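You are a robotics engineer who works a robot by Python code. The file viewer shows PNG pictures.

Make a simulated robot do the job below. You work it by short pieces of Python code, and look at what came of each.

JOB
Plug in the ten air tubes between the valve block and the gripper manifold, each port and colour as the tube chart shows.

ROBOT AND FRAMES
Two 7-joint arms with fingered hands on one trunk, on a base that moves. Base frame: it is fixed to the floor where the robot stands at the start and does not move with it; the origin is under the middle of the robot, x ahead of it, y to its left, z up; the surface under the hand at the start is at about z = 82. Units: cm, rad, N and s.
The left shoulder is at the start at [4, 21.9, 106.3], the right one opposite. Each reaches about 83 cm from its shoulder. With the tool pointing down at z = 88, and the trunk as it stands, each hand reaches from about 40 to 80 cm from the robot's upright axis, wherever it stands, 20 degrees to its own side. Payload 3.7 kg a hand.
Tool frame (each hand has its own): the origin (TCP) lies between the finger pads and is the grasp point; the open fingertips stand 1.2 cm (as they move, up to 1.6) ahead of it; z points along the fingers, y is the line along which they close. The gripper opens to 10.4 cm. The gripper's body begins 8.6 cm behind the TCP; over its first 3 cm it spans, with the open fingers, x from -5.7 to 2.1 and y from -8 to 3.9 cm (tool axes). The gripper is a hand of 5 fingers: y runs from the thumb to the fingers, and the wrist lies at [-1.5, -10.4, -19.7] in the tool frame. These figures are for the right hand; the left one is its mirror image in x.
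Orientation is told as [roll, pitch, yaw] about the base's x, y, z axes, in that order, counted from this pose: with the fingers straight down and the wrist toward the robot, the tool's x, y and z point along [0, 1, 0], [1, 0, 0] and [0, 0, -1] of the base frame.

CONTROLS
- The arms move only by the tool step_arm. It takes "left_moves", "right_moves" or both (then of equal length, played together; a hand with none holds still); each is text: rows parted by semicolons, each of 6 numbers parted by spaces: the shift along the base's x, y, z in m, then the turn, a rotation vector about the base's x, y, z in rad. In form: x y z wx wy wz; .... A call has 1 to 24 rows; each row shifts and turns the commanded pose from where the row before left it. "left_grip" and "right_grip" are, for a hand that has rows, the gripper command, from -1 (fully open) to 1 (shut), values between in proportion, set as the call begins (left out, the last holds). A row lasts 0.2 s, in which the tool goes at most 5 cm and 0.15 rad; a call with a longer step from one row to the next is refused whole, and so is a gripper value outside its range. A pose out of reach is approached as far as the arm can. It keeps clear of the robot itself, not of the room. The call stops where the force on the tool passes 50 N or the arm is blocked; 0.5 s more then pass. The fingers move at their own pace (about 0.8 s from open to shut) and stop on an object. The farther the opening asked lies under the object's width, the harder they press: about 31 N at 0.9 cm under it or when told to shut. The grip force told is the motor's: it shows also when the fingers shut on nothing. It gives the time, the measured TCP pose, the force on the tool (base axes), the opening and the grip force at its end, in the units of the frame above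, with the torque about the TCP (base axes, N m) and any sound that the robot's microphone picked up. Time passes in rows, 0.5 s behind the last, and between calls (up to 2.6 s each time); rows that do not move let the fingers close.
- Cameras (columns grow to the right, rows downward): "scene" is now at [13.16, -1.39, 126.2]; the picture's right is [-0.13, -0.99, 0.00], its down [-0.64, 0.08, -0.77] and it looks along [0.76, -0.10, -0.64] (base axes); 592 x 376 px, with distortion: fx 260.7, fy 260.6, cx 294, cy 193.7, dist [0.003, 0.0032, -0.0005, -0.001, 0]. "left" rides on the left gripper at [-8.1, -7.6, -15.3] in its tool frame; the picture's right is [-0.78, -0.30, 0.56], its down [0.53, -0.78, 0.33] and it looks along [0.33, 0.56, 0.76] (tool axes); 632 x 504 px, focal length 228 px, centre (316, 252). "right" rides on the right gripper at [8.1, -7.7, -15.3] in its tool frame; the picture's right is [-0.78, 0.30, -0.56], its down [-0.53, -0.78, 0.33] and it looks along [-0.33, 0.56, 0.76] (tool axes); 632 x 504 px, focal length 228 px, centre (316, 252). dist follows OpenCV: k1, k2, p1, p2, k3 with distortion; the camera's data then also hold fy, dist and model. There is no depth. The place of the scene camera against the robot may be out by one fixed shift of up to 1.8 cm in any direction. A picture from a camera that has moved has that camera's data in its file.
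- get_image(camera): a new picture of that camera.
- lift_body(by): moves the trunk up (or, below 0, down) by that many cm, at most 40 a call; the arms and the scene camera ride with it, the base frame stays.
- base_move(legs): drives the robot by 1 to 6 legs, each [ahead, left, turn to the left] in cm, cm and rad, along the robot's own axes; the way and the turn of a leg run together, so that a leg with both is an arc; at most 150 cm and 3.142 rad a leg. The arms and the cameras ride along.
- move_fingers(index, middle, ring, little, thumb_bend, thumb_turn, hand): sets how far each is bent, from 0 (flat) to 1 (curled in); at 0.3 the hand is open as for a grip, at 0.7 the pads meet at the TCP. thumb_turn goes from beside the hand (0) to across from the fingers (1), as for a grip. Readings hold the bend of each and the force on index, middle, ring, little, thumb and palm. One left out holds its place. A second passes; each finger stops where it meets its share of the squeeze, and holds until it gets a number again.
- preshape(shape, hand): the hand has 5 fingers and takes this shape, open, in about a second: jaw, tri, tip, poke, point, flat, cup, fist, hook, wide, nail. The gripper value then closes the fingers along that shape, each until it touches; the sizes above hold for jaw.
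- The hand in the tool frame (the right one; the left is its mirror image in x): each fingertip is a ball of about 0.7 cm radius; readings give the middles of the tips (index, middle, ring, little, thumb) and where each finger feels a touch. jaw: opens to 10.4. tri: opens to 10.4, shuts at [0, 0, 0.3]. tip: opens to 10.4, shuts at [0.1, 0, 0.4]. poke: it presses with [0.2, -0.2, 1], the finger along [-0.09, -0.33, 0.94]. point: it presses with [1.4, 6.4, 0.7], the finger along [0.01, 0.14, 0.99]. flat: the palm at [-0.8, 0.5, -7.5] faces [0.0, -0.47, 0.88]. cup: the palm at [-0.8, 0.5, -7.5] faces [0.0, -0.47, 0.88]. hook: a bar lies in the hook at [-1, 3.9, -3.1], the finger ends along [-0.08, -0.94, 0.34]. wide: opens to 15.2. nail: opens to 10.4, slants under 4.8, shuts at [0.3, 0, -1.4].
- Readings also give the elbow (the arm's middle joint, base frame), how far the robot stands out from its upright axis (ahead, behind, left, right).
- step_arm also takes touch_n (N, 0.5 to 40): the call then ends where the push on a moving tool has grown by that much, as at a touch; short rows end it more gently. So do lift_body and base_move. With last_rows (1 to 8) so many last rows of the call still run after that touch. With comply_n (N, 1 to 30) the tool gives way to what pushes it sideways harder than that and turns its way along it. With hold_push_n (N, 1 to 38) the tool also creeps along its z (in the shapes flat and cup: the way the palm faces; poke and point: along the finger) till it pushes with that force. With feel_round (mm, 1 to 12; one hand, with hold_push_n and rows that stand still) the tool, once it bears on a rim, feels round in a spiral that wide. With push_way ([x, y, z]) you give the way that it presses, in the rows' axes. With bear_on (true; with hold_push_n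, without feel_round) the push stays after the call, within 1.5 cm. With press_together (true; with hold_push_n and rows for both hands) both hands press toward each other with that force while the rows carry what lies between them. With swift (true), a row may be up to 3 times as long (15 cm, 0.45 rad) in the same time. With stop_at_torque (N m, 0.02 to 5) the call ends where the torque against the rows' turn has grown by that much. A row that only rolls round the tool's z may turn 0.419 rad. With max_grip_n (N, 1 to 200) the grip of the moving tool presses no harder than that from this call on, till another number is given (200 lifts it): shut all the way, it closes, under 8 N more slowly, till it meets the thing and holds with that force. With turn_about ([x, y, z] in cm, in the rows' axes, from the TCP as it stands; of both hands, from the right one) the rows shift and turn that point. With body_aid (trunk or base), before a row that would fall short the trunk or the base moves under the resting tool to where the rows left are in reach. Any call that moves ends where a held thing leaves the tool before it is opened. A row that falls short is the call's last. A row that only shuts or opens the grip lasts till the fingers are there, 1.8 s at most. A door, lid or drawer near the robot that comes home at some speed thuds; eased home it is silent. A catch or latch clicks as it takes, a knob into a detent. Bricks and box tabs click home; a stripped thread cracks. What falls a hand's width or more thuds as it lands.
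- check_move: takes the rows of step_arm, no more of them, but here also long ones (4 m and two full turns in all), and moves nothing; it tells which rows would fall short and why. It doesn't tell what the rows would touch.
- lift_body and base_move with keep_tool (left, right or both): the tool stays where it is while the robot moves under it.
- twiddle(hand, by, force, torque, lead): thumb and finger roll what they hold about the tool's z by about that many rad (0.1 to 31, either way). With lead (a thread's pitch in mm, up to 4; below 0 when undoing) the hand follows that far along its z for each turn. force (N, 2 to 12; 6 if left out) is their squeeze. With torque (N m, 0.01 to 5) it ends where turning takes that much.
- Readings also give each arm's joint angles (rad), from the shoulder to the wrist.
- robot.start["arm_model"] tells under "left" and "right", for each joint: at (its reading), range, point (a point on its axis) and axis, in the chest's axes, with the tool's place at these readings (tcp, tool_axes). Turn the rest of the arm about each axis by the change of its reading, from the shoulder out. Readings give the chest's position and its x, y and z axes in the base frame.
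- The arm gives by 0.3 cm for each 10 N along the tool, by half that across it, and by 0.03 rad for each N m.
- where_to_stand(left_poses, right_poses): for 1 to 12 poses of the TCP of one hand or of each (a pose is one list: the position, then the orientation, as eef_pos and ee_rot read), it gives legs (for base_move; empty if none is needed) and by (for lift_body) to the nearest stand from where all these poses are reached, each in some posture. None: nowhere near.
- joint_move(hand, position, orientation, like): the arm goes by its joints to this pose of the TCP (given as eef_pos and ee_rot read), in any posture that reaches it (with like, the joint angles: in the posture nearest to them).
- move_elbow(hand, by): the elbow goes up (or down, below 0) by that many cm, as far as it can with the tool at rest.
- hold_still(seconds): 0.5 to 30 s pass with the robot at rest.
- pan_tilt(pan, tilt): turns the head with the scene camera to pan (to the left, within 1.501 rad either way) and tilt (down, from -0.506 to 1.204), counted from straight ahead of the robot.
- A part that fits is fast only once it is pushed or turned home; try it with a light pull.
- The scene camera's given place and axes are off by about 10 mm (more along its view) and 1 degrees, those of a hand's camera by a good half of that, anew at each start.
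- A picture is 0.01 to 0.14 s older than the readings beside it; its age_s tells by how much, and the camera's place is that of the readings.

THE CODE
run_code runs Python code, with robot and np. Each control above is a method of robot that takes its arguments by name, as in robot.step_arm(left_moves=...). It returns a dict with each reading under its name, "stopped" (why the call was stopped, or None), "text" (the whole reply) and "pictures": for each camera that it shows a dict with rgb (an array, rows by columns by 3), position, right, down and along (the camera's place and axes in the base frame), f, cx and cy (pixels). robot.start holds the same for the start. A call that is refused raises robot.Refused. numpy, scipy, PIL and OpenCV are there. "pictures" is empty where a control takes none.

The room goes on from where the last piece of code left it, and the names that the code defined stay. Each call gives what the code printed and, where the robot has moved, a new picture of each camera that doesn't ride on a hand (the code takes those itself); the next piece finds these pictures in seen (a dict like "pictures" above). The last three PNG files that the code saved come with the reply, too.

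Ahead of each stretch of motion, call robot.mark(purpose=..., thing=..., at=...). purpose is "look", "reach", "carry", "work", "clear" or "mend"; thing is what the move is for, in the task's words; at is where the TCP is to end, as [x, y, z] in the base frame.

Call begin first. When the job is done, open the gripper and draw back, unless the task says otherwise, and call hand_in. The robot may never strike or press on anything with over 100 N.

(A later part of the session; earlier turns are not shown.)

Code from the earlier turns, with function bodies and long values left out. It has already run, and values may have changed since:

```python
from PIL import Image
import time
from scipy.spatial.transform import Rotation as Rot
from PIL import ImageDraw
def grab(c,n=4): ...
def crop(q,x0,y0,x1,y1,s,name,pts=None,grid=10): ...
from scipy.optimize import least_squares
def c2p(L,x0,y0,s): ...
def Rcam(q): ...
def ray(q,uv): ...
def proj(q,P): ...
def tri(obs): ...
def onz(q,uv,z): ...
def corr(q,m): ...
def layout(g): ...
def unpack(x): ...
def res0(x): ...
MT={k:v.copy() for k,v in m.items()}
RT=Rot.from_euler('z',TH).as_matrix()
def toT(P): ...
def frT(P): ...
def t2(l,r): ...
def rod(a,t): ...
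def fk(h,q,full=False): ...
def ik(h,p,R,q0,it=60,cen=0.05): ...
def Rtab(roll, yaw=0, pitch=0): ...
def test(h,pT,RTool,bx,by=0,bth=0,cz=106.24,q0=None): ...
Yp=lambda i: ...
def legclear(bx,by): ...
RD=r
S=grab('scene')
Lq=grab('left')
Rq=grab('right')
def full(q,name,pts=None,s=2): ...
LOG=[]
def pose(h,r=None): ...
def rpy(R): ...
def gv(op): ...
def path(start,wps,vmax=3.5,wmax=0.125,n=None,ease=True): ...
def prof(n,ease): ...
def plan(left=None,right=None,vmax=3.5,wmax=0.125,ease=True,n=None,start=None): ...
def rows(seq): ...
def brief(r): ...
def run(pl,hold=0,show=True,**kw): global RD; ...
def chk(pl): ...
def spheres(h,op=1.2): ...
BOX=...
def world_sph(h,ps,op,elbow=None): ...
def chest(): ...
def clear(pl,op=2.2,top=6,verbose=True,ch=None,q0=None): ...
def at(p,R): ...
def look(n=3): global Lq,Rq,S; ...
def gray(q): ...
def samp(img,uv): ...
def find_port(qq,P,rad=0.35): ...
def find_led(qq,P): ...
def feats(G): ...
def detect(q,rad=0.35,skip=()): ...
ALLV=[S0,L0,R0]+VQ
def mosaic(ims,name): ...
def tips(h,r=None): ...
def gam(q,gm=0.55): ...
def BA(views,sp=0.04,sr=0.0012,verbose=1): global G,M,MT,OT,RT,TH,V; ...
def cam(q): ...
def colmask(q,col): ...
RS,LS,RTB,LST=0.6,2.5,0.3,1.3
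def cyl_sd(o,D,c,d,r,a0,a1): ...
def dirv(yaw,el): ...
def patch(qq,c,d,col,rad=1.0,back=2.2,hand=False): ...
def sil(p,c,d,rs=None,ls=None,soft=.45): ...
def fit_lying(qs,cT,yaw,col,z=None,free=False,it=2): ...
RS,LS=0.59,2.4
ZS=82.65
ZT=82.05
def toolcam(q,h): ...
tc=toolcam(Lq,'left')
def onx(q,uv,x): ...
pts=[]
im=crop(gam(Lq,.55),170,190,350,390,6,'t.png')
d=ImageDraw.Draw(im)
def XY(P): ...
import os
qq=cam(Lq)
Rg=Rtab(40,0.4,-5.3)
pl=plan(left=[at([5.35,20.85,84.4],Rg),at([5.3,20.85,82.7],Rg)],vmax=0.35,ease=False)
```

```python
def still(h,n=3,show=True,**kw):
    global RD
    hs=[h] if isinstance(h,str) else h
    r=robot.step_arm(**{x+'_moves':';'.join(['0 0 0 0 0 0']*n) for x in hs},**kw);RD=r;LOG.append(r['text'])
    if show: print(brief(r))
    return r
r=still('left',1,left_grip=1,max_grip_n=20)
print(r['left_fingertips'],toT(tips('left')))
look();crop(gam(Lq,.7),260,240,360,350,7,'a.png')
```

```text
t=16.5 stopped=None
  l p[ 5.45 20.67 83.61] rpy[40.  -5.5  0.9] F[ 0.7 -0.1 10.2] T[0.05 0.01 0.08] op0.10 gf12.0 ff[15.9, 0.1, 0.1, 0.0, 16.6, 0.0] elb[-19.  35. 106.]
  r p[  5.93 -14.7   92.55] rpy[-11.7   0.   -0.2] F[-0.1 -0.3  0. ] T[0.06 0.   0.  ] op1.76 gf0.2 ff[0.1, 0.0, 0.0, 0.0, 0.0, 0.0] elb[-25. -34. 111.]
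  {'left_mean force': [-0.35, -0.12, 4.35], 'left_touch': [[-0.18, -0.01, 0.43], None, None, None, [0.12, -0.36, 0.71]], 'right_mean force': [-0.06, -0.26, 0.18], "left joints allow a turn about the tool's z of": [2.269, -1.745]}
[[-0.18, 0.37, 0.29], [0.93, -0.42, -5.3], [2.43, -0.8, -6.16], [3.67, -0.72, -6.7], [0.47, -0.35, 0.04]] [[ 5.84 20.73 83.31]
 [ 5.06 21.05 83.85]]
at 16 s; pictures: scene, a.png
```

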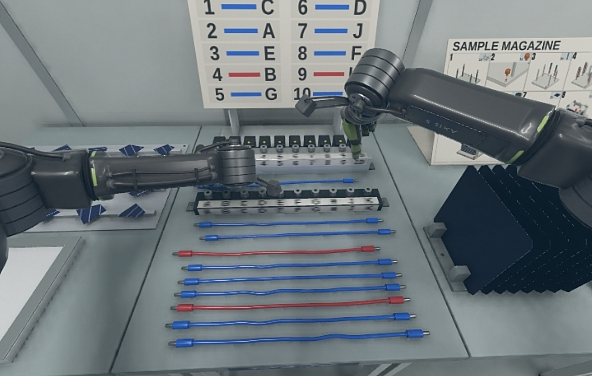

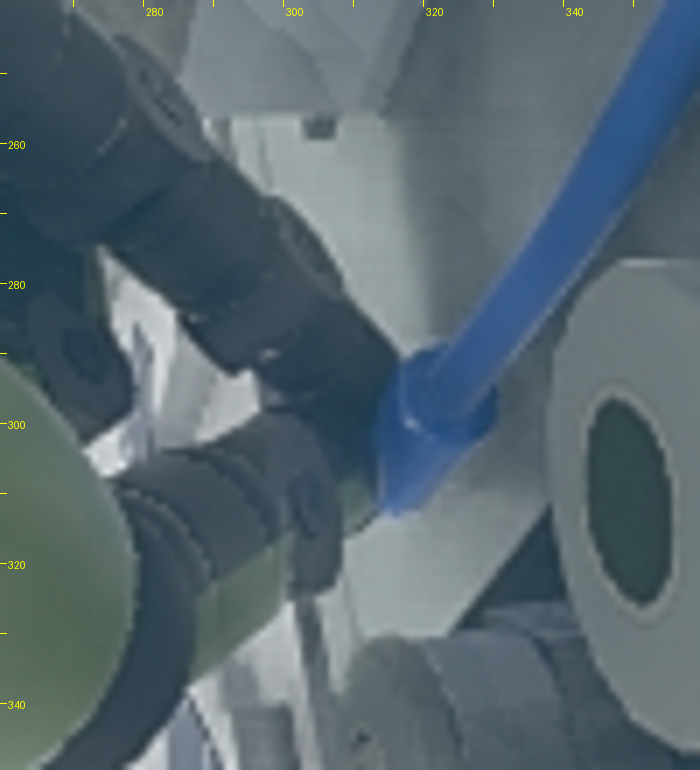

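```python
from scipy.spatial import ConvexHull
_an=np.linspace(0,2*np.pi,20,endpoint=False)
def basis(d):
    a=np.cross(d,[.3,.5,.81]);a/=np.linalg.norm(a);return a,np.cross(d,a)
def cyl2d(qq,uv,c,d,r,a0,a1,r1=None):
    a,b=basis(d);ring=(np.outer(np.cos(_an),a)+np.outer(np.sin(_an),b))*1.006
    P=proj(qq,np.vstack([c+d*a0+ring*r,c+d*a1+ring*(r1 or r)]));eq=ConvexHull(P).equations
    return (uv@eq[:,:2].T+eq[:,2]).max(1)
def patch(qq,c,d,col,rad=1.0,back=2.2,front=1.7):
    dep=(c-qq['position'])@qq['along']
    if dep<4: return None
    uv=proj(qq,np.array([c-d*back,c+d*front]));k=rad*qq['f']/dep*2+2;H,W=qq['rgb'].shape[:2]
    x0,y0=np.maximum(np.floor(uv.min(0)-k).astype(int),0);x1,y1=np.minimum(np.ceil(uv.max(0)+k).astype(int),[W,H])
    if x1-x0<4 or y1-y0<4: return None
    yy,xx=np.mgrid[y0:y1,x0:x1];U=np.c_[xx.ravel(),yy.ravel()].astype(float);keep=cyl2d(qq,U,c,d,rad,-back,front)<0.5
    if keep.sum()<10: return None
    return dict(q=qq,uv=U[keep],m=colmask(qq,col)[yy,xx].ravel()[keep],rgb=qq['rgb'][yy,xx].reshape(-1,3)[keep].astype(float))
def sil(p,c,d,rs=None,ls=None,soft=.45):
    rs=rs or RS;ls=ls or LS
    s_=np.minimum(cyl2d(p['q'],p['uv'],c,d,rs,-ls/2,ls/2),cyl2d(p['q'],p['uv'],c,d,RTB,-3.2,0))
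    return 1/(1+np.exp(np.clip(s_/soft,-30,30)))
def plug_draw(q,cW,dW,name='t.png',half=28,s=8,g=.7,extra=None):
    qq=cam(q);u,v=proj(qq,cW+dW*.5)[0];x0,y0=int(u-half),int(v-half);im=crop(gam(q,g),x0,y0,x0+2*half,y0+2*half,s,'/tmp/t.png',extra);dr=ImageDraw.Draw(im)
    a,b=basis(dW);ring=np.outer(np.cos(_an),a)+np.outer(np.sin(_an),b)
    for r_,a0,a1,col in((RS,-LS/2,LS/2,(255,255,0)),(.3,LS/2,LS/2+LST,(0,255,0))):
        P=proj(qq,np.vstack([cW+dW*a0+ring*r_,cW+dW*a1+ring*r_]));P=P[ConvexHull(P).vertices];P=(P-[x0,y0]+.5)*s
        dr.line([tuple(x) for x in np.vstack([P,P[:1]])],fill=col)
    return im
robot.mark(purpose="mend",thing="air tube between the blocks, left sleeve",at=[float(v) for v in frT([5.4,20.7,83.1])])
p,R=pose('left');r=run(plan(left=[(p+[0,0,.3],R)],n=1),hold=1,left_grip=gv(2.0))
look();print(r['left_fingertips'],toT(tips('left')))
t0=time.time();f_=fit_lying([Lq],np.array([5.4,20.96,ZS]),90,'b',z=ZS,it=3);print(f_,time.time()-t0)
plug_draw(Lq,frT(f_[0]),RT@dirv(np.radians(f_[1]),0),half=45).save('a.png')
```

```text
t=17.4 stopped=None
  l p[ 5.29 20.61 83.43] rpy[39.7 -5.   0.7] F[0.7 0.3 0.1] T[ 0.    0.   -0.01] op2.40 gf0.0 ff[0.0, 0.0, 0.1, 0.1, 0.0, 0.0] elb[-18.  35. 105.]
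  r p[  6.02 -14.65  92.59] rpy[-11.7   0.1  -0.2] F[ 0.6 -0.8  0.5] T[-0.03  0.01  0.02] op1.76 gf0.0 ff[0.0, 0.1, 0.1, 0.1, 0.1, 0.0] elb[-25. -34. 111.]
  {"left joints allow a turn about the tool's z of": [2.269, -1.745]}
[[-0.08, 1.67, 0.33], [0.93, -0.4, -5.09], [2.52, -0.75, -5.9], [3.74, -0.69, -6.45], [0.21, -1.8, 0.2]] [[ 6.97 20.78 83.27]
 [ 3.49 20.88 83.25]]
(array([ 4.7 , 20.89, 82.65]), 90.92230450518387, array([0.56, 2.4 ]), 0.058363927183067585) 1.2081990242004395
at 17 s; pictures: scene, t.png, a.png
```

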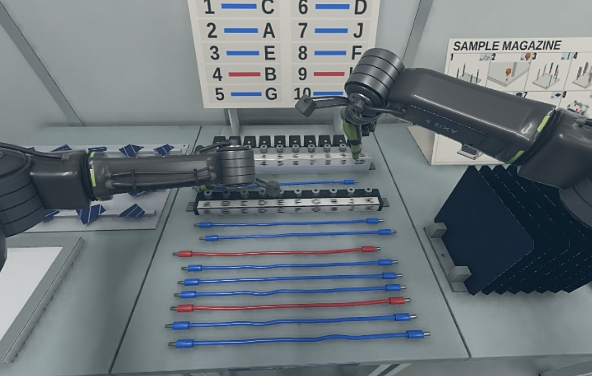

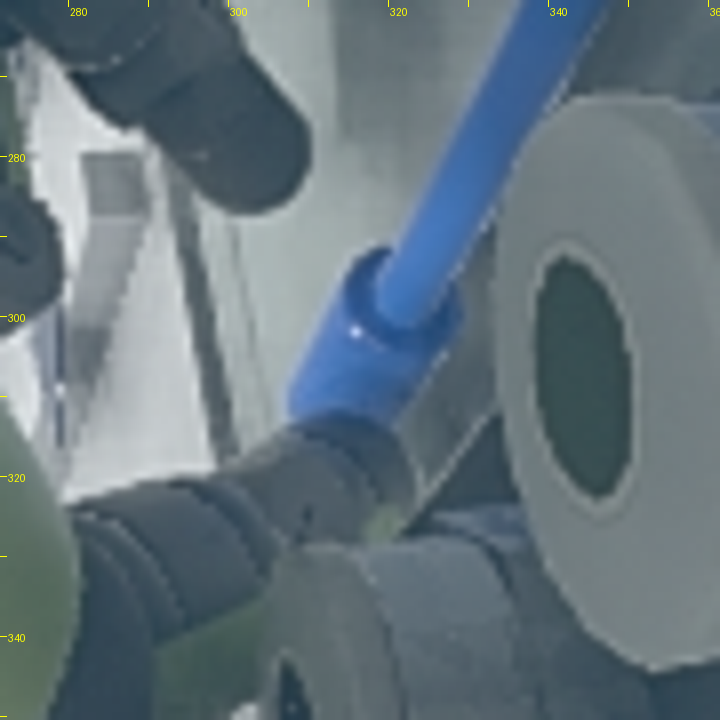

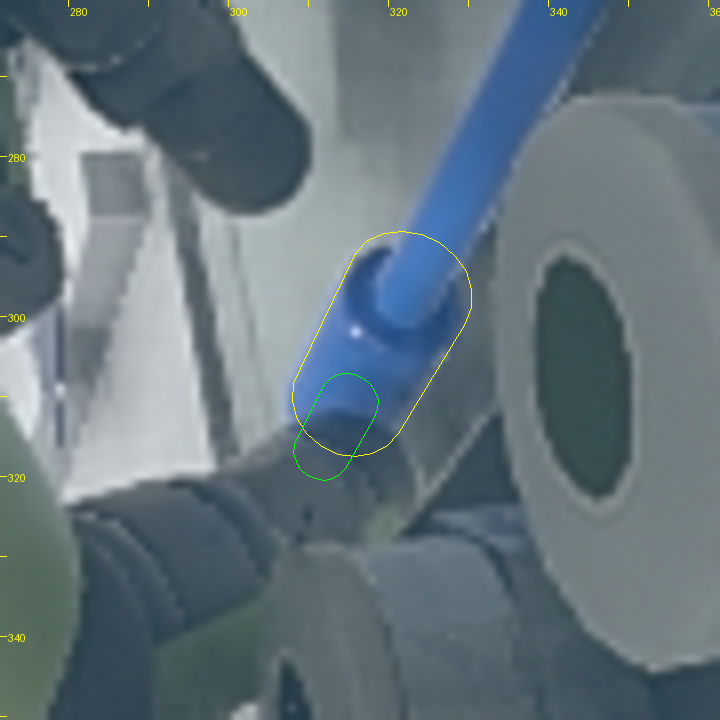

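```python
from scipy.ndimage import binary_dilation
def handmask(q):
    if 'hm' not in q:
        a=q['rgb'].astype(np.float32);s_=a.sum(2);col=np.maximum(colmask(q,'b'),colmask(q,'r'))
        m=((s_<235)|((a[...,1]-a[...,2]>12)&(a[...,1]>a[...,0])))&(col<.12)
        q['hm']=binary_dilation(m,iterations=1)
    return q['hm']
def patch(qq,c,d,col,rad=1.0,back=2.2,front=1.7,src=None):
    dep=(c-qq['position'])@qq['along']
    if dep<4: return None
    uv=proj(qq,np.array([c-d*back,c+d*front]));k=rad*qq['f']/dep*2+2;H,W=qq['rgb'].shape[:2]
    x0,y0=np.maximum(np.floor(uv.min(0)-k).astype(int),0);x1,y1=np.minimum(np.ceil(uv.max(0)+k).astype(int),[W,H])
    if x1-x0<4 or y1-y0<4: return None
    yy,xx=np.mgrid[y0:y1,x0:x1];U=np.c_[xx.ravel(),yy.ravel()].astype(float);keep=cyl2d(qq,U,c,d,rad,-back,front)<0.5
    if keep.sum()<10: return None
    return dict(q=qq,uv=U[keep],m=colmask(qq,col)[yy,xx].ravel()[keep],occ=handmask(qq)[yy,xx].ravel()[keep])
def cam(q):
    colmask(q,'b');colmask(q,'r');handmask(q);gray(q)
    return corr(q,MT[q['cam']]+q.get('e',0))
def resid(p,c,d,rs=None,ls=None,soft=.45):
    e=sil(p,c,d,rs,ls,soft)-p['m']
    return np.where(p['occ']&(e>0),e*.12,e)/np.sqrt(max(1,len(e)/300))
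def fit_lying(qs,cT,yaw,col,z=None,free=False,it=2):
    x=np.r_[cT,np.radians(yaw),RS,LS]
    for k in range(it):
        ps=[patch(cam(q),frT(x[:3]),RT@dirv(x[3],0),col,rad=1.05) for q in qs];ps=[p for p in ps if p]
        def f(y):
            r=[resid(p,frT(y[:3]),RT@dirv(y[3],0),y[4],y[5],soft=.45 if k else 1.) for p in ps]
            r.append([0 if z is None else (y[2]-z)*30,(y[4]-RS)*(.1 if free else 100),(y[5]-LS)*(.1 if free else 30)]);return np.concatenate(r)
        s=least_squares(f,x,x_scale=[.1,.1,.1,.05,.05,.1],loss='soft_l1',f_scale=.3,max_nfev=20,jac=lambda y:np.array([(f(y+e)-f(y-e))/.02 for e in np.eye(6)*.01]).T);x=s.x
    return x[:3],float(np.degrees(x[3])),x[4:],float(np.sqrt(np.mean(s.fun**2)))
f_=fit_lying([Lq],np.array([4.8,20.96,ZS]),90,'b',it=3);print(f_)
f_=fit_lying([Lq],np.array([4.8,20.96,ZS]),90,'b',z=82.6,it=3);print(f_)
im1=plug_draw(Lq,frT(f_[0]),RT@dirv(np.radians(f_[1]),0),half=35,s=7)
Rg=Rtab(39,0.7,2.0);c=f_[0]
robot.mark(purpose="mend",thing="air tube between the blocks, left sleeve",at=[float(v) for v in frT([c[0],c[1],83.0])])
r=run(plan(left=[at([c[0]+.05,c[1]-.1,83.25],Rg)],vmax=.3,wmax=.05),show=False)
r=run(plan(left=[at([c[0]+.05,c[1]-.1,82.5],Rg)],vmax=.2,ease=False),touch_n=3)
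print(r['left_fingertips'],toT(tips('left')))
look();f2=fit_lying([Lq],c,f_[1],'b',z=82.6,it=2);print(f2)
mosaic([im1,plug_draw(Lq,frT(f2[0]),RT@dirv(np.radians(f2[1]),0),half=35,s=7,extra=proj(cam(Lq),tips('left')))],'a.png')
```

```text
(array([ 4.48, 20.39, 82.8 ]), 91.54240150097232, array([0.59, 2.4 ]), 0.05332492457453743)
(array([ 4.73, 20.95, 82.6 ]), 91.48399422079257, array([0.59, 2.4 ]), 0.05478528186837446)
t=19.8 stopped=stopped in row 3 (left hand): the force on the tool changed by as much as was asked; the commanded pose now lies on the row's line, as far along as the tool got
  l p[ 4.82 20.66 83.58] rpy[39.   1.9  0.9] F[ 1.4 -0.8  1.8] T[-0.03  0.06 -0.01] op2.04 gf0.1 ff[0.0, 0.0, 0.0, 0.1, 2.5, 0.1] elb[-19.  35. 106.]
  r p[  6.04 -14.64  92.57] rpy[-11.7   0.1  -0.2] F[-0.3  0.2 -0.4] T[-0.02 -0.03 -0.01] op1.76 gf0.2 ff[0.0, 0.0, 0.0, 0.1, 0.0, 0.0] elb[-24. -33. 111.]
  {'left_touch': [None, None, None, None, [-0.43, -3.46, -1.23]], "left joints allow a turn about the tool's z of": [2.094, -1.745], 'stopped in row 3 (left hand)': "the force on the tool changed by as much as was asked; the commanded pose now lies on the row's line, as far along as the tool got"}
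[[-0.03, 1.81, 0.44], [0.74, -0.44, -4.68], [2.38, -0.7, -5.62], [3.6, -0.85, -6.22], [0.06, -1.9, 0.24]] [[ 6.61 20.94 83.16]
 [ 2.91 20.83 83.5 ]]
(array([ 4.85, 20.74, 82.6 ]), 90.16872508280395, array([0.59, 2.4 ]), 0.0674963180550772)
at 20 s; pictures: scene, t.png, a.png
```

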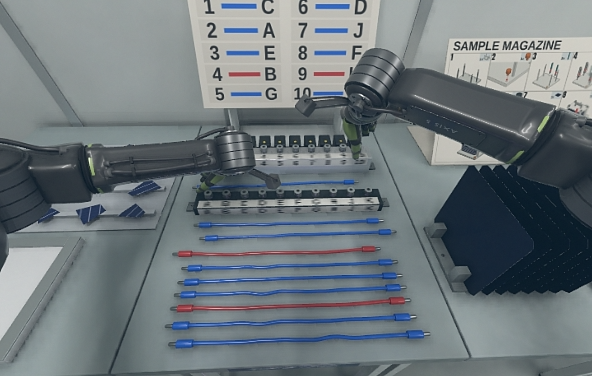

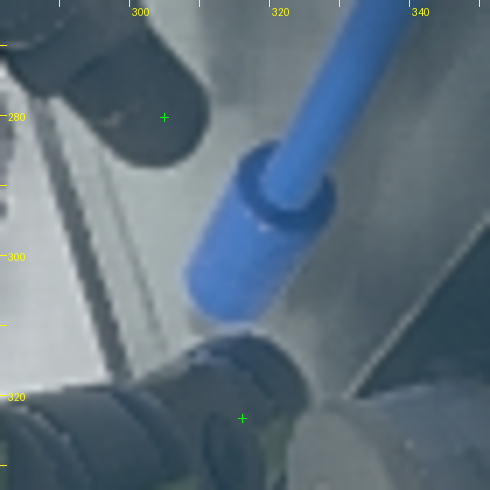

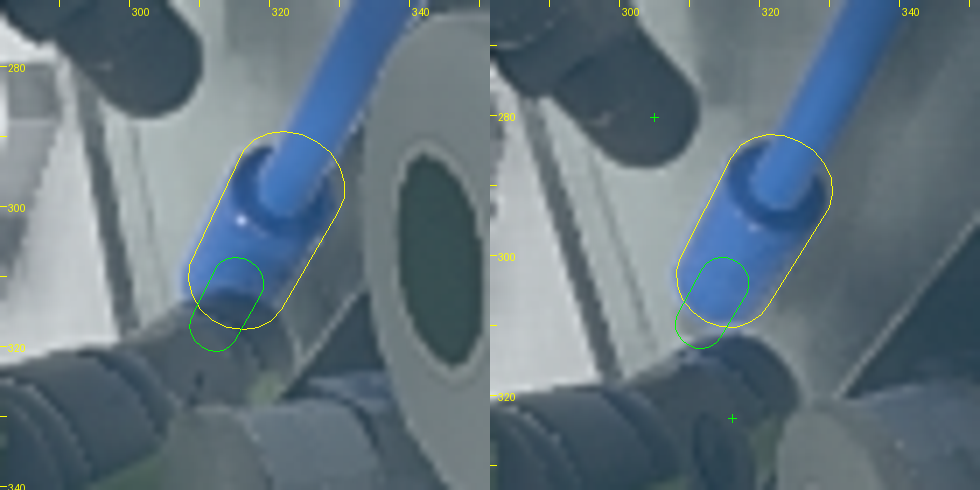

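```python
RS=0.55
def sil(p,c,d,rs=None,ls=None,soft=.45):
    rs=rs or RS;ls=ls or LS
    s_=np.minimum(cyl2d(p['q'],p['uv'],c,d,rs,-ls/2,ls/2),cyl2d(p['q'],p['uv'],c,d,RTB,-3.2,0))-0.25
    return 1/(1+np.exp(np.clip(s_/soft,-30,30)))
def rel(h,dp,n=1,dR=None):
    p,R=pose(h);return {h:[(p+np.array(dp)*i/n,R if dR is None else Rot.from_rotvec(np.array(dR)*i/n).as_matrix()@R) for i in range(n+1)]}
r=run(rel('left',[.18,.1,0],1,dR=[0,-0.03,0]),show=False,left_grip=gv(1.55))
r=run(rel('left',[0,0,-1.0],5),touch_n=3)
print(r['left_fingertips'],toT(tips('left')))
look();f2=fit_lying([Lq],c,f_[1],'b',z=82.58,it=2);print(f2)
plug_draw(Lq,frT(f2[0]),RT@dirv(np.radians(f2[1]),0),half=35,s=7,extra=proj(cam(Lq),tips('left'))).save('a.png')
```

```text
t=21.5 stopped=stopped in row 3 (left hand): the held thing left the tool; the commanded pose is now the measured one
  l p[ 4.89 20.8  83.55] rpy[38.8  0.2  0.9] F[0.1 0.5 0.3] T[-0.01  0.01  0.02] op1.67 gf0.0 ff[0.0, 0.0, 0.0, 0.0, 0.0, 0.0] elb[-19.  35. 106.]
  r p[  6.05 -14.62  92.55] rpy[-11.7   0.1  -0.2] F[ 0.3  0.6 -0.5] T[-0.   -0.01  0.  ] op1.76 gf0.1 ff[0.1, 0.0, 0.0, 0.0, 0.0, 0.0] elb[-24. -34. 110.]
  {"left joints allow a turn about the tool's z of": [2.094, -1.745], 'stopped in row 3 (left hand)': 'the held thing left the tool; the commanded pose is now the measured one'}
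[[0.01, 1.51, 0.45], [0.91, -0.47, -5.07], [2.57, -0.71, -5.75], [3.72, -0.8, -6.45], [-0.06, -1.8, 0.36]] [[ 6.39 21.12 83.2 ]
 [ 3.08 20.95 83.24]]
(array([ 4.88, 20.82, 82.58]), 91.66411109469824, array([0.55, 2.4 ]), 0.052945160540228284)
at 21 s; pictures: scene, t.png, a.png
```

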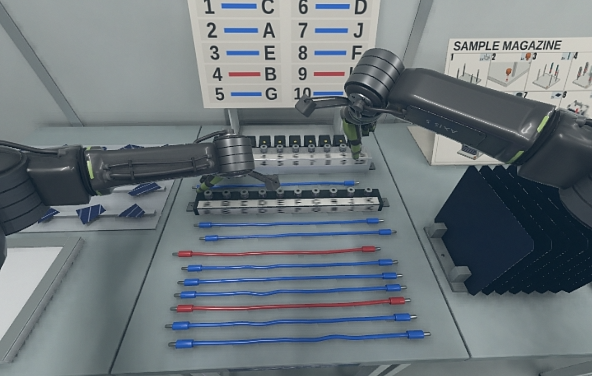

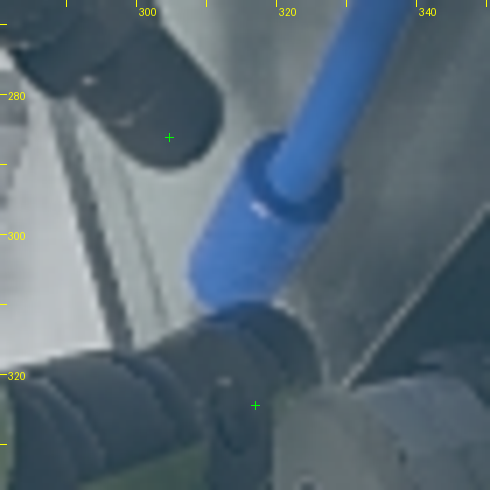

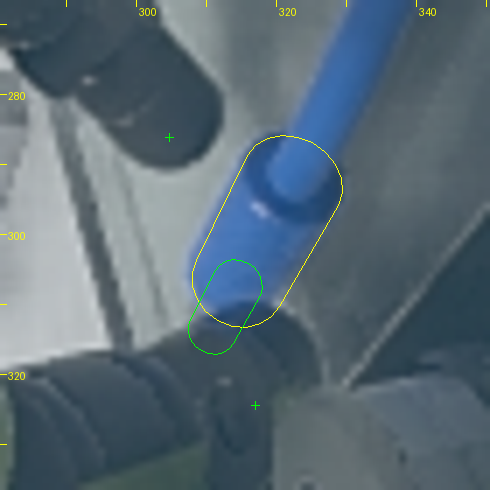

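```python
r=run(rel('left',[.12,0,-1.0],5),touch_n=3)
print(r['left_fingertips'],toT(tips('left')))
look();f2=fit_lying([Lq],c,f_[1],'b',z=82.58,it=2);print(f2)
plug_draw(Lq,frT(f2[0]),RT@dirv(np.radians(f2[1]),0),half=35,s=7,extra=proj(cam(Lq),tips('left'))).save('a.png')
if os.path.exists('t.png'): os.remove('t.png')
```

```text
t=22.9 stopped=stopped in row 5 (left hand): the force on the tool changed by as much as was asked; the commanded pose now lies on the row's line, as far along as the tool got
  l p[ 5.17 20.73 83.23] rpy[38.8  0.1  0.8] F[-0.6 -0.2  0.4] T[ 0.03 -0.02 -0.02] op1.90 gf0.0 ff[0.9, 0.1, 0.1, 0.0, 0.1, 0.0] elb[-19.  35. 105.]
  r p[  6.05 -14.64  92.55] rpy[-11.7   0.1  -0.2] F[ 1.4 -0.2  0. ] T[-0.01 -0.01  0.01] op1.76 gf0.0 ff[0.0, 0.0, 0.1, 0.0, 0.0, 0.0] elb[-24. -34. 110.]
  {'left_touch': [[-0.29, 1.59, 1.16], None, None, None, None], "left joints allow a turn about the tool's z of": [2.094, -1.745], 'stopped in row 5 (left hand)': "the force on the tool changed by as much as was asked; the commanded pose now lies on the row's line, as far along as the tool got"}
[[0.01, 1.51, 0.45], [0.86, -0.41, -4.84], [2.51, -0.63, -5.54], [3.6, -0.77, -6.18], [0.02, -1.58, 0.23]] [[ 6.68 21.04 82.88]
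 [ 3.59 20.87 83.06]]
(array([ 4.83, 20.97, 82.58]), 91.14918884288149, array([0.55, 2.4 ]), 0.0595715287921651)
at 23 s; pictures: scene, t.png, a.png
```

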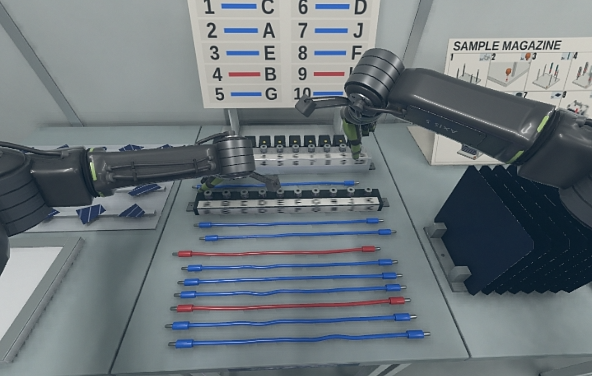

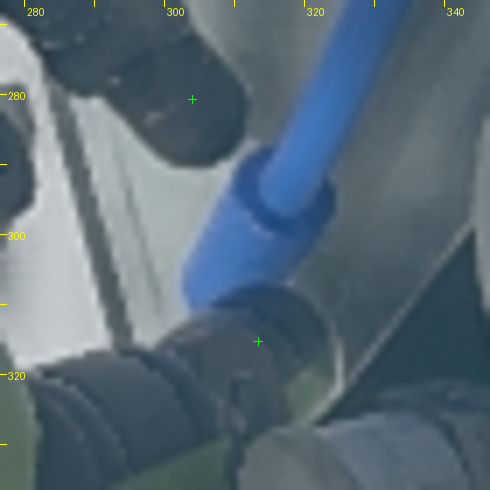

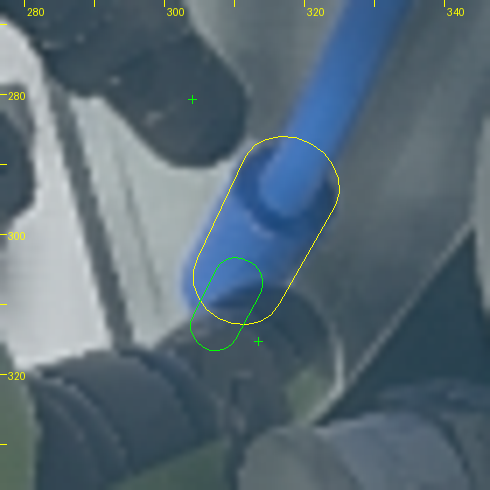

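```python
r=run(rel('left',[-.25,0,0],1),show=False)
r=still('left',1,left_grip=1,max_grip_n=6,hold_push_n=2.5,push_way=[0,0,-1])
print(r['left_fingertips'],toT(tips('left')))
def crop(q,x0,y0,x1,y1,s,name=None,pts=None,grid=10):
    im=Image.fromarray(q['rgb']).crop((x0,y0,x1,y1)).resize((int((x1-x0)*s),int((y1-y0)*s)),Image.BICUBIC)
    d=ImageDraw.Draw(im)
    if grid:
        for x in range((x0//grid+1)*grid,x1,grid):
            X=(x-x0+0.5)*s; d.line([X,0,X,6],fill=(255,255,0))
            if x%(2*grid)==0: d.text((X+2,6),str(x),fill=(255,255,0))
        for y in range((y0//grid+1)*grid,y1,grid):
            Y=(y-y0+0.5)*s; d.line([0,Y,6,Y],fill=(255,255,0))
            if y%(2*grid)==0: d.text((8,Y-4),str(y),fill=(255,255,0))
    if pts is not None:
        for (u,v) in pts:
            X=(u-x0+0.5)*s;Y=(v-y0+0.5)*s
            d.line([X-4,Y,X+4,Y],fill=(0,255,0));d.line([X,Y-4,X,Y+4],fill=(0,255,0))
    if name and 't.png' not in name: im.save(name)
    return im
look();crop(gam(Lq,.7),270,260,350,340,7,'a.png')
```

```text
t=24.9 stopped=None
  l p[ 4.83 20.83 83.24] rpy[38.9  0.   0.9] F[0.2 0.6 3.8] T[ 0.   -0.06  0.01] op0.41 gf5.7 ff[9.2, 0.0, 0.0, 0.0, 5.5, 0.0] elb[-19.  35. 106.]
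  r p[  6.02 -14.66  92.58] rpy[-11.7   0.1  -0.2] F[ 0.1  0.4 -0.3] T[ 0.02 -0.   -0.04] op1.76 gf0.3 ff[0.0, 0.1, 0.1, 0.0, 0.0, 0.1] elb[-24. -34. 110.]
  {'left_touch': [[-0.19, 0.89, 0.8], None, None, None, [-0.16, -0.52, 0.52]], "left joints allow a turn about the tool's z of": [2.094, -1.745]}
[[-0.06, 1.07, 0.49], [0.88, -0.27, -5.19], [2.49, -0.73, -5.98], [3.54, -0.69, -6.53], [-0.02, -1.06, 0.34]] [[ 5.9  21.11 82.82]
 [ 3.77 21.01 82.96]]
at 25 s; pictures: scene, a.png
```

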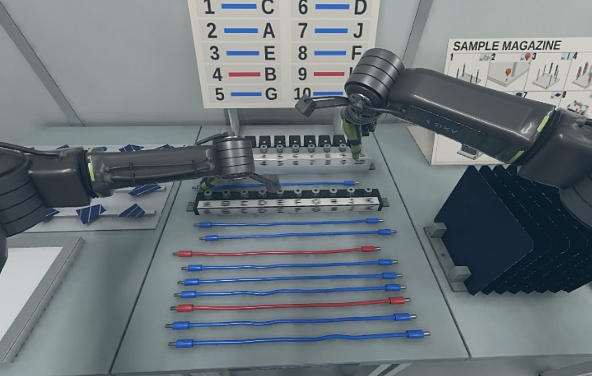

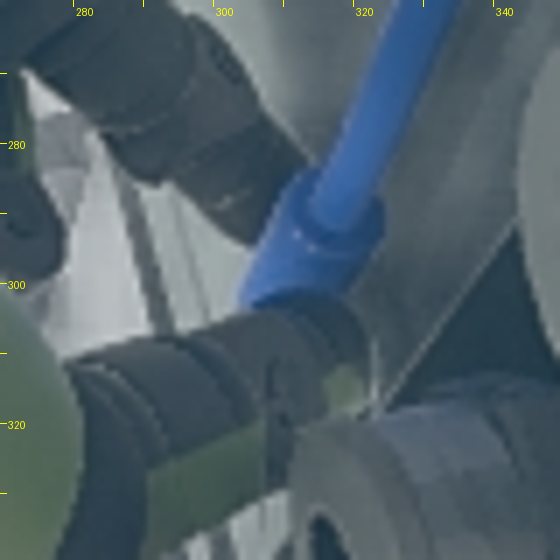

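```python
robot.mark(purpose="carry",thing="blue air tube, left end",at=[float(v) for v in frT([4.8,20.5,87])])
r=run(rel('left',[0,-.2,3.2],4))
print(r['left_fingertips'],toT(tips('left')))
look();mosaic([crop(gam(Lq,.7),270,260,350,340,7),crop(Lq,200,0,480,380,1.5,grid=50),crop(S,180,150,260,210,7)],'a.png')
```

```text
t=26.2 stopped=None
  l p[ 4.79 20.44 86.34] rpy[38.8  0.   0.7] F[ 0.1  0.1 -0.4] T[ 0.02 -0.   -0.02] op0.67 gf2.9 ff[3.7, 0.1, 0.1, 0.0, 3.5, 0.0] elb[-19.  35. 107.]
  r p[  6.04 -14.66  92.58] rpy[-11.7   0.1  -0.2] F[ 0.2 -0.5 -0.5] T[-0.01 -0.04  0.01] op1.76 gf0.0 ff[0.1, 0.1, 0.0, 0.1, 0.0, 0.0] elb[-24. -34. 110.]
  {'left_touch': [[-0.13, 0.51, 0.45], None, None, None, [-0.1, -0.59, 0.43]], "left joints allow a turn about the tool's z of": [2.269, -1.571]}
[[-0.13, 1.13, 0.41], [0.88, -0.43, -5.46], [2.5, -0.64, -6.17], [3.62, -0.7, -6.74], [-0.02, -1.06, 0.34]] [[ 5.91 20.61 85.94]
 [ 3.72 20.62 86.06]]
at 26 s; pictures: scene, a.png
```

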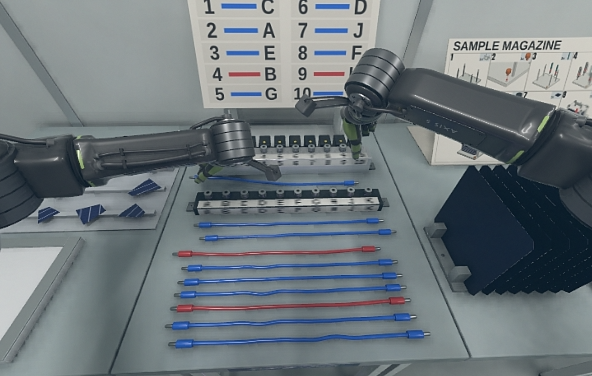

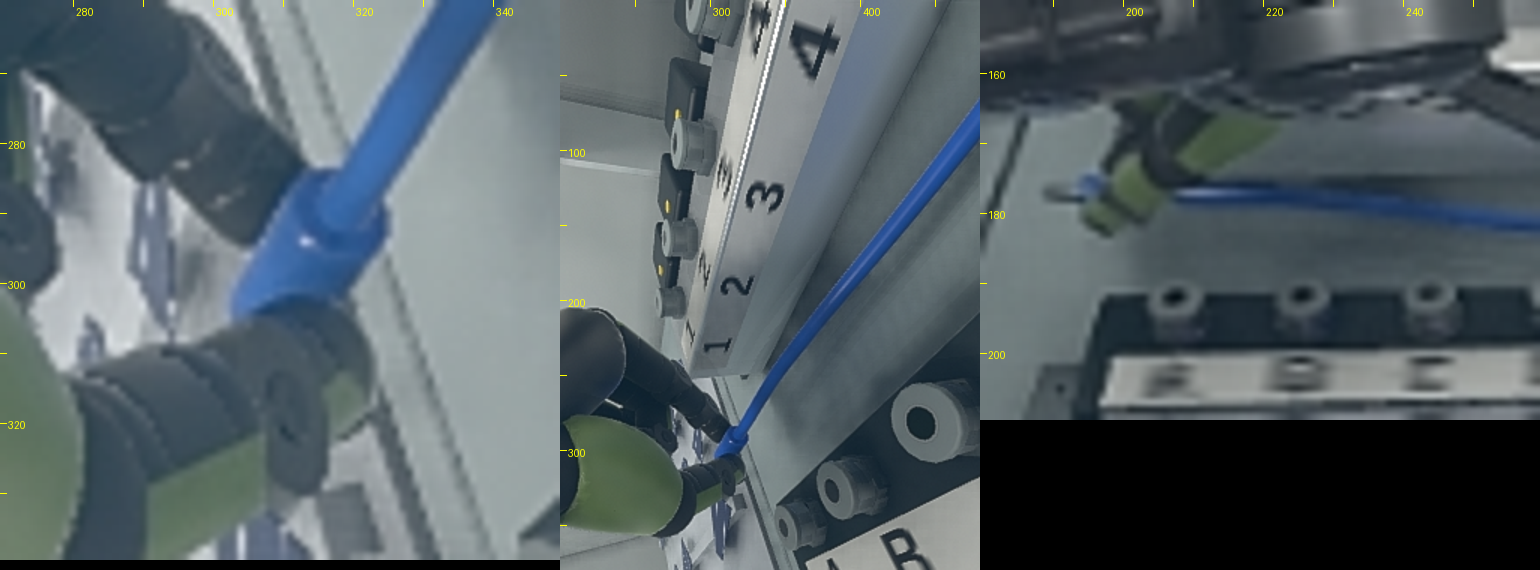

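```python
ZT=82.12;ZS=82.67;BOX['table']=([-33,-100,0],[40,100,ZT])
def spheres(h,op=1.2):
    g_=op/2+0.6
    S_=[(0.1,g_,.4,.7),(.3,g_*.8+1.0,-1.0,.75),(.5,2.7+g_*.3,-3.3,.85),(.9,3,-5.8,.9),(1.2,2.8,-8,1.3),
       (0,-g_,.35,.75),(0,-g_*.9-.9,-1.1,.9),(0,-3.1-g_*.3,-5.2,1.15),(0,-2.8,-7.5,1.8),(0,-3,-9.5,2.0),
       (-.9,.3,-3.1,.8),(-.9,3,-3.3,.85),(-2.6,0,-3.8,.8),(-2.7,2.8,-3.7,.8),(-3.9,0,-4.6,.75),(-4.3,2.2,-4.8,.75),(-3,2.6,-8,1.2),(-4.6,2,-8.5,1.2),
       (0,0,-11,2.4),(-3.3,0,-11,2.5),(-1.5,-4,-13,3.5),(-1.5,-7,-15.2,4.2),(-1.5,-10.4,-19.7,5.0),(8.4,-8.0,-15.8,2.2)]
    S_=np.array(S_)
    if h=='left': S_[:,0]*=-1
    return S_
GL0=Lq
pl=plan(left=[at([4.8,19.6,88.2],Rtab(30)),at([4.8,18.8,89.3],Rtab(14))],right=[at([5.7,-15,90.5],Rtab(-25,0,-2)),at([5.4,-14.9,87.0],Rtab(-40,0,-4))],wmax=.09)
clear(pl,op=1.6);print(chk(pl))
robot.mark(purpose="reach",thing="blue air tube, right sleeve",at=[float(v) for v in frT([5.3,-15,83])])
r=still('left',2,left_grip=1,max_grip_n=18)
r=run(pl)
print(r['left_fingertips'])
look();mosaic([crop(gam(Lq,.7),270,260,350,340,6),crop(Rq,150,100,450,400,1.6,grid=50),crop(S,170,70,400,230,3,grid=50)],'a.png')
```

```text
rows 8 [((0.8, 'cam/cam', 5), 'LR'), ((1.5, 'ipip', 0), ('l', 'valve')), ((1.5, 'tip2', 0), ('l', 'mports')), ((1.6, 'idip', 8), ('r', 'valve')), ((1.7, 'ttip', 0), ('l', 'man')), ((2.3, 'tip2', 8), ('r', 'mports'))] LR (0.8, 'cam/cam', 5) {'left': array([0.  , 0.32]), 'right': array([0.  , 0.45])}
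(8, 'every row is in reach')
t=27.6 stopped=stopped in row 2 (left hand): the held thing left the tool; the commanded pose is now the measured one
  l p[ 4.79 20.47 86.32] rpy[38.7  0.2  0.9] F[-0.9  0.  -0.3] T[ 0.    0.01 -0.01] op0.00 gf9.2 ff[0.0, 0.0, 0.0, 0.0, 0.0, 0.0] elb[-19.  35. 107.]
  r p[  6.04 -14.65  92.57] rpy[-11.7   0.1  -0.2] F[0.6 0.3 0.4] T[0.   0.01 0.  ] op1.76 gf0.1 ff[0.1, 0.1, 0.0, 0.0, 0.0, 0.0] elb[-24. -34. 110.]
  {'left_mean force': [0.07, 0.34, -0.15], 'right_mean force': [-0.03, -0.13, -0.2], "left joints allow a turn about the tool's z of": [2.269, -1.571], 'stopped in row 2 (left hand)': 'the held thing left the tool; the commanded pose is now the measured one'}
t=29.7 stopped=None
  l p[ 4.78 18.9  89.68] rpy[13.9  0.3  0. ] F[ 0.4 -1.2  0. ] T[-0.01 -0.03  0.02] op0.00 gf17.8 ff[0.0, 0.1, 0.0, 0.0, 0.1, 0.1] elb[-22.  40. 107.]
  r p[  5.22 -14.5   87.24] rpy[-40.   -4.1  -0.1] F[-1.   0.9 -0.8] T[0.   0.01 0.04] op1.76 gf0.1 ff[0.1, 0.0, 0.0, 0.0, 0.0, 0.1] elb[-22. -27. 109.]
  {"left joints allow a turn about the tool's z of": [2.269, -2.269], "right joints allow a turn about the tool's z of": [1.222, -0.698]}
[[-0.27, 0.4, 0.42], [0.9, -0.18, -5.86], [2.44, -0.32, -6.61], [3.67, -0.64, -7.12], [0.19, -0.36, 0.17]]
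at 30 s; pictures: scene, a.png
```

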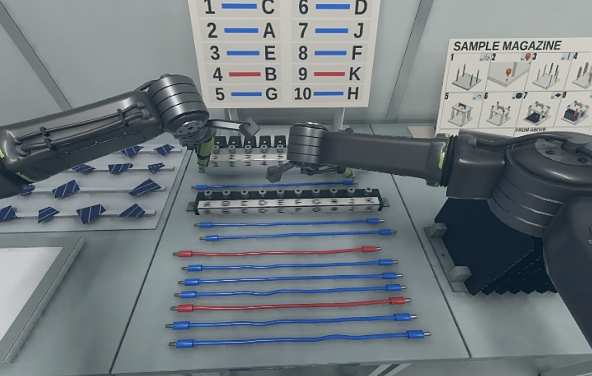

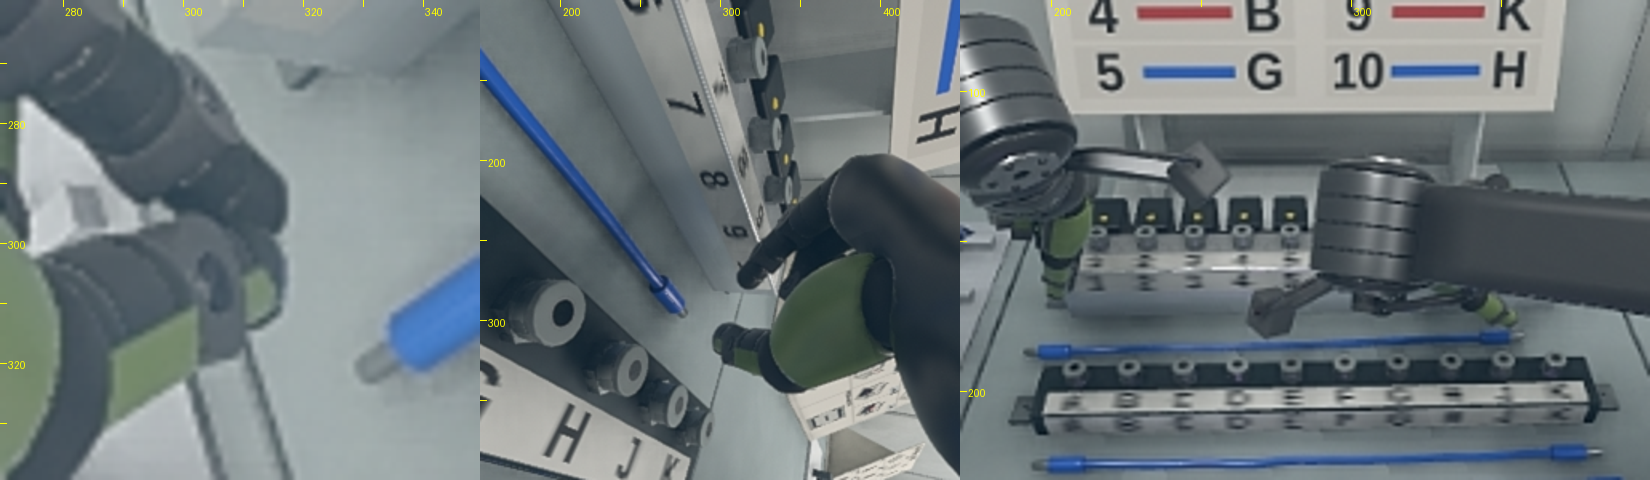

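```python
class Halt(Exception): pass
_run=run
def run(pl,hold=0,show=True,ok=('force on the tool changed',),**kw):
    r=_run(pl,hold,show,**kw)
    if r['stopped'] and not any(o in r['stopped'] for o in ok):
        if not show: print(brief(r))
        raise Halt(r['stopped'])
    return r
for q in (S,Lq,Rq): detect(q);ALLV.append(q)
BA(ALLV);print([len(q['obs']) for q in (S,Lq,Rq)])
fR=fit_lying([Rq,S],np.array([6.2,-15,ZS]),-90,'b',z=ZS,it=3);print(fR,fit_lying([Rq,S],np.array([6.2,-15,ZS]),-90,'b',it=3))
fL=fit_lying([Lq,S],np.array([4.8,20.6,ZS]),90,'b',z=ZS,it=3);print(fL,fit_lying([Lq,S],fL[0],90,'b',it=3))
def show_l(q,f,**k): return plug_draw(q,frT(f[0]),RT@dirv(np.radians(f[1]),0),**k)
mosaic([show_l(Rq,fR,half=30,s=6),show_l(Lq,fL,half=30,s=6),show_l(S,fL,half=15,s=12)],'a.png')
print(RD['right_fingertips'])
```

```text
scene [-0.05 -0.08  1.78] [-0.86  0.38 -0.5 ]; left [ 0.52 -0.26  1.01] [-0.67 -0.08  0.3 ]; right [0.26 0.6  0.02] [ 0.39  0.02 -0.02]
G [68.894, 6.992, 0.138, 3.999, 85.864, 13.009, -0.003, 88.452, 3.006, -0.734] sd [0.06 0.05 0.05] e rms [0.03 0.02 0.03 0.03 0.03 0.03]
[20, 14, 12]
(array([  5.55, -14.71,  82.67]), -87.47851319017558, array([0.55, 2.4 ]), 0.1043304860623681) (array([  5.64, -14.84,  82.55]), -87.7152273446501, array([0.55, 2.4 ]), 0.10342451486700024)
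(array([ 4.9 , 21.11, 82.66]), 90.56251552602299, array([0.55, 2.4 ]), 0.05645659555708667) (array([ 4.95, 21.2 , 82.54]), 90.52013346940873, array([0.55, 2.4 ]), 0.05120565814603076)
[[0.01, 1.73, 0.42], [-0.8, -0.43, -4.72], [-2.53, -0.67, -5.47], [-3.65, -0.79, -6.14], [-0.18, -1.72, 0.3]]
at 30 s; pictures: a.png
```

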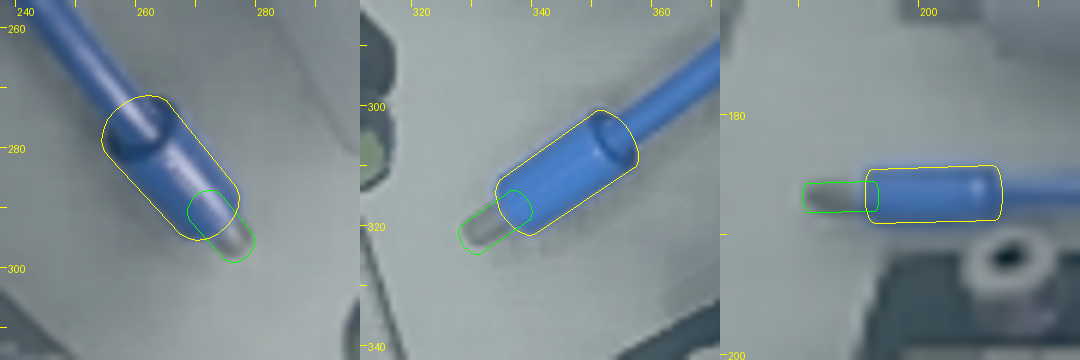

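```python
ZT=82.03;ZS=82.58
fR=fit_lying([Rq,S],fR[0],fR[1],'b',z=ZS,it=2);c=fR[0];print(fR)
Rg=Rtab(-40,fR[1]+90,-3)
robot.mark(purpose="reach",thing="blue air tube, right sleeve",at=[float(v) for v in frT([c[0],c[1],83.1])])
r=run(plan(right=[at([c[0]-.1,c[1]+.1,85.3],Rg),at([c[0]-.1,c[1]+.1,82.55],Rg)],vmax=.45,wmax=.05,ease=False),touch_n=3)
print(r['right_fingertips'],toT(tips('right')))
look();f2=fit_lying([Rq,S],c,fR[1],'b',z=ZS,it=2);print(f2)
show_l(Rq,f2,half=35,s=7,extra=proj(cam(Rq),tips('right'))).save('a.png')
```

```text
(array([  5.62, -14.8 ,  82.58]), -87.65930171064524, array([0.55, 2.4 ]), 0.1036131389966262)
t=32.5 stopped=stopped in row 10 (right hand): the force on the tool changed by as much as was asked; the commanded pose now lies on the row's line, as far along as the tool got
  l p[ 4.8  18.94 89.65] rpy[13.9  0.3 -0. ] F[-0.4 -0.4  0.1] T[0.01 0.01 0.01] op0.00 gf18.3 ff[0.0, 0.1, 0.0, 0.0, 0.1, 0.0] elb[-21.  40. 107.]
  r p[  5.66 -14.6   83.28] rpy[-40.2  -3.1   2.5] F[ 0.2 -0.6  2.6] T[-0.02  0.04  0.02] op2.03 gf0.2 ff[0.1, 0.1, 0.0, 0.0, 1.5, 0.0] elb[-23. -27. 107.]
  {'right_touch': [None, None, None, None, [0.38, -2.16, 1.16]], "right joints allow a turn about the tool's z of": [1.047, -0.698], 'stopped in row 10 (right hand)': "the force on the tool changed by as much as was asked; the commanded pose now lies on the row's line, as far along as the tool got"}
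[[0.01, 1.73, 0.42], [-0.8, -0.43, -4.72], [-2.53, -0.67, -5.47], [-3.65, -0.79, -6.14], [-0.02, -1.92, 0.31]] [[  7.42 -14.79  83.05]
 [  3.77 -14.9   82.95]]
(array([  5.56, -14.91,  82.58]), -87.83455685046427, array([0.55, 2.4 ]), 0.10291003380505838)
at 33 s; pictures: scene, a.png
```

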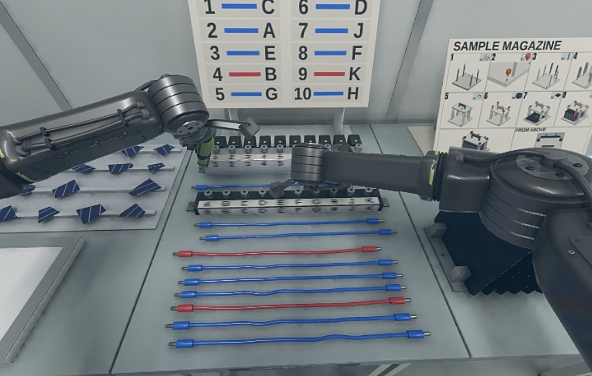

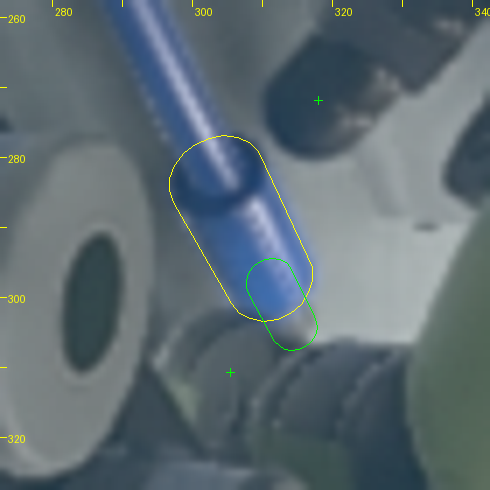

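```python
r=run(rel('right',[-.05,0,0],2,dR=[0,0.045,0]),right_grip=gv(1.3),hold_push_n=3,push_way=[0,0,-1],ok=('held thing',))
r=still('right',1,right_grip=1,max_grip_n=6,hold_push_n=2.5,push_way=[0,0,-1])
print(r['right_fingertips'],toT(tips('right')))
robot.mark(purpose="carry",thing="blue air tube, right end",at=[float(v) for v in frT([5.3,-14.5,87])])
r=run(rel('right',[-.1,.2,3.2],4))
print(r['right_fingertips'],toT(tips('right')))
look();mosaic([crop(gam(Rq,.7),270,255,350,335,7),crop(S,170,120,400,230,4,grid=50)],'a.png')
```

```text
t=33.4 stopped=None
  l p[ 4.78 18.99 89.68] rpy[13.8  0.3  0.1] F[ 0.4 -0.4 -0.1] T[-0.01 -0.01 -0.03] op0.00 gf17.9 ff[0.0, 0.0, 0.1, 0.0, 0.0, 0.0] elb[-21.  40. 107.]
  r p[  5.68 -14.6   83.64] rpy[-40.   -0.7   2.5] F[1.1 0.6 7.3] T[ 0.03 -0.   -0.04] op1.21 gf8.6 ff[6.6, 0.0, 0.0, 0.0, 5.4, 0.0] elb[-22. -26. 107.]
  {'right_touch': [[0.42, 0.16, 0.34], None, None, None, [0.28, -0.47, 0.46]], "right joints allow a turn about the tool's z of": [1.047, -0.698]}
t=34.1 stopped=None
  l p[ 4.8  18.96 89.65] rpy[13.8  0.3 -0. ] F[-0.6 -0.6 -0.2] T[-0.02  0.   -0.03] op0.00 gf18.0 ff[0.0, 0.0, 0.0, 0.1, 0.0, 0.1] elb[-22.  40. 107.]
  r p[  5.55 -14.55  83.66] rpy[-40.   -0.6   2.6] F[0.7 0.4 6.2] T[-0.01 -0.02  0.03] op0.86 gf5.0 ff[2.3, 0.0, 0.0, 0.0, 3.4, 0.1] elb[-23. -26. 107.]
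  {'right_touch': [[0.42, 0.1, 0.46], None, None, None, [0.2, -0.41, 0.52]], "right joints allow a turn about the tool's z of": [1.047, -0.698]}
[[0.2, 0.57, 0.21], [-0.81, -0.34, -5.62], [-2.46, -0.6, -6.38], [-3.74, -0.68, -6.77], [-0.14, -0.68, 0.07]] [[  6.12 -14.51  83.38]
 [  4.87 -14.74  83.69]]
t=35.1 stopped=stopped in row 3 (right hand): the held thing left the tool; the commanded pose is now the measured one
  l p[ 4.83 18.95 89.65] rpy[13.9  0.3  0.1] F[-0.2 -0.2  0.2] T[-0.01  0.   -0.01] op0.00 gf18.2 ff[0.1, 0.0, 0.1, 0.1, 0.0, 0.0] elb[-22.  40. 107.]
  r p[  5.46 -14.53  84.6 ] rpy[-40.1  -0.5   2.4] F[ 0.2 -0.  -0.4] T[ 0.01  0.01 -0.02] op0.04 gf4.0 ff[0.0, 0.1, 0.1, 0.1, 0.0, 0.0] elb[-23. -26. 108.]
  {"right joints allow a turn about the tool's z of": [1.047, -0.698], 'stopped in row 3 (right hand)': 'the held thing left the tool; the commanded pose is now the measured one'}
Traceback (most recent call last):
  File "code30", line 6, in <module>
    r=run(rel('right',[-.1,.2,3.2],4))
  File "code28", line 8, in run
    raise Halt(r['stopped'])
Halt: stopped in row 3 (right hand): the held thing left the tool; the commanded pose is now the measured one
at 35 s; pictures: scene
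```

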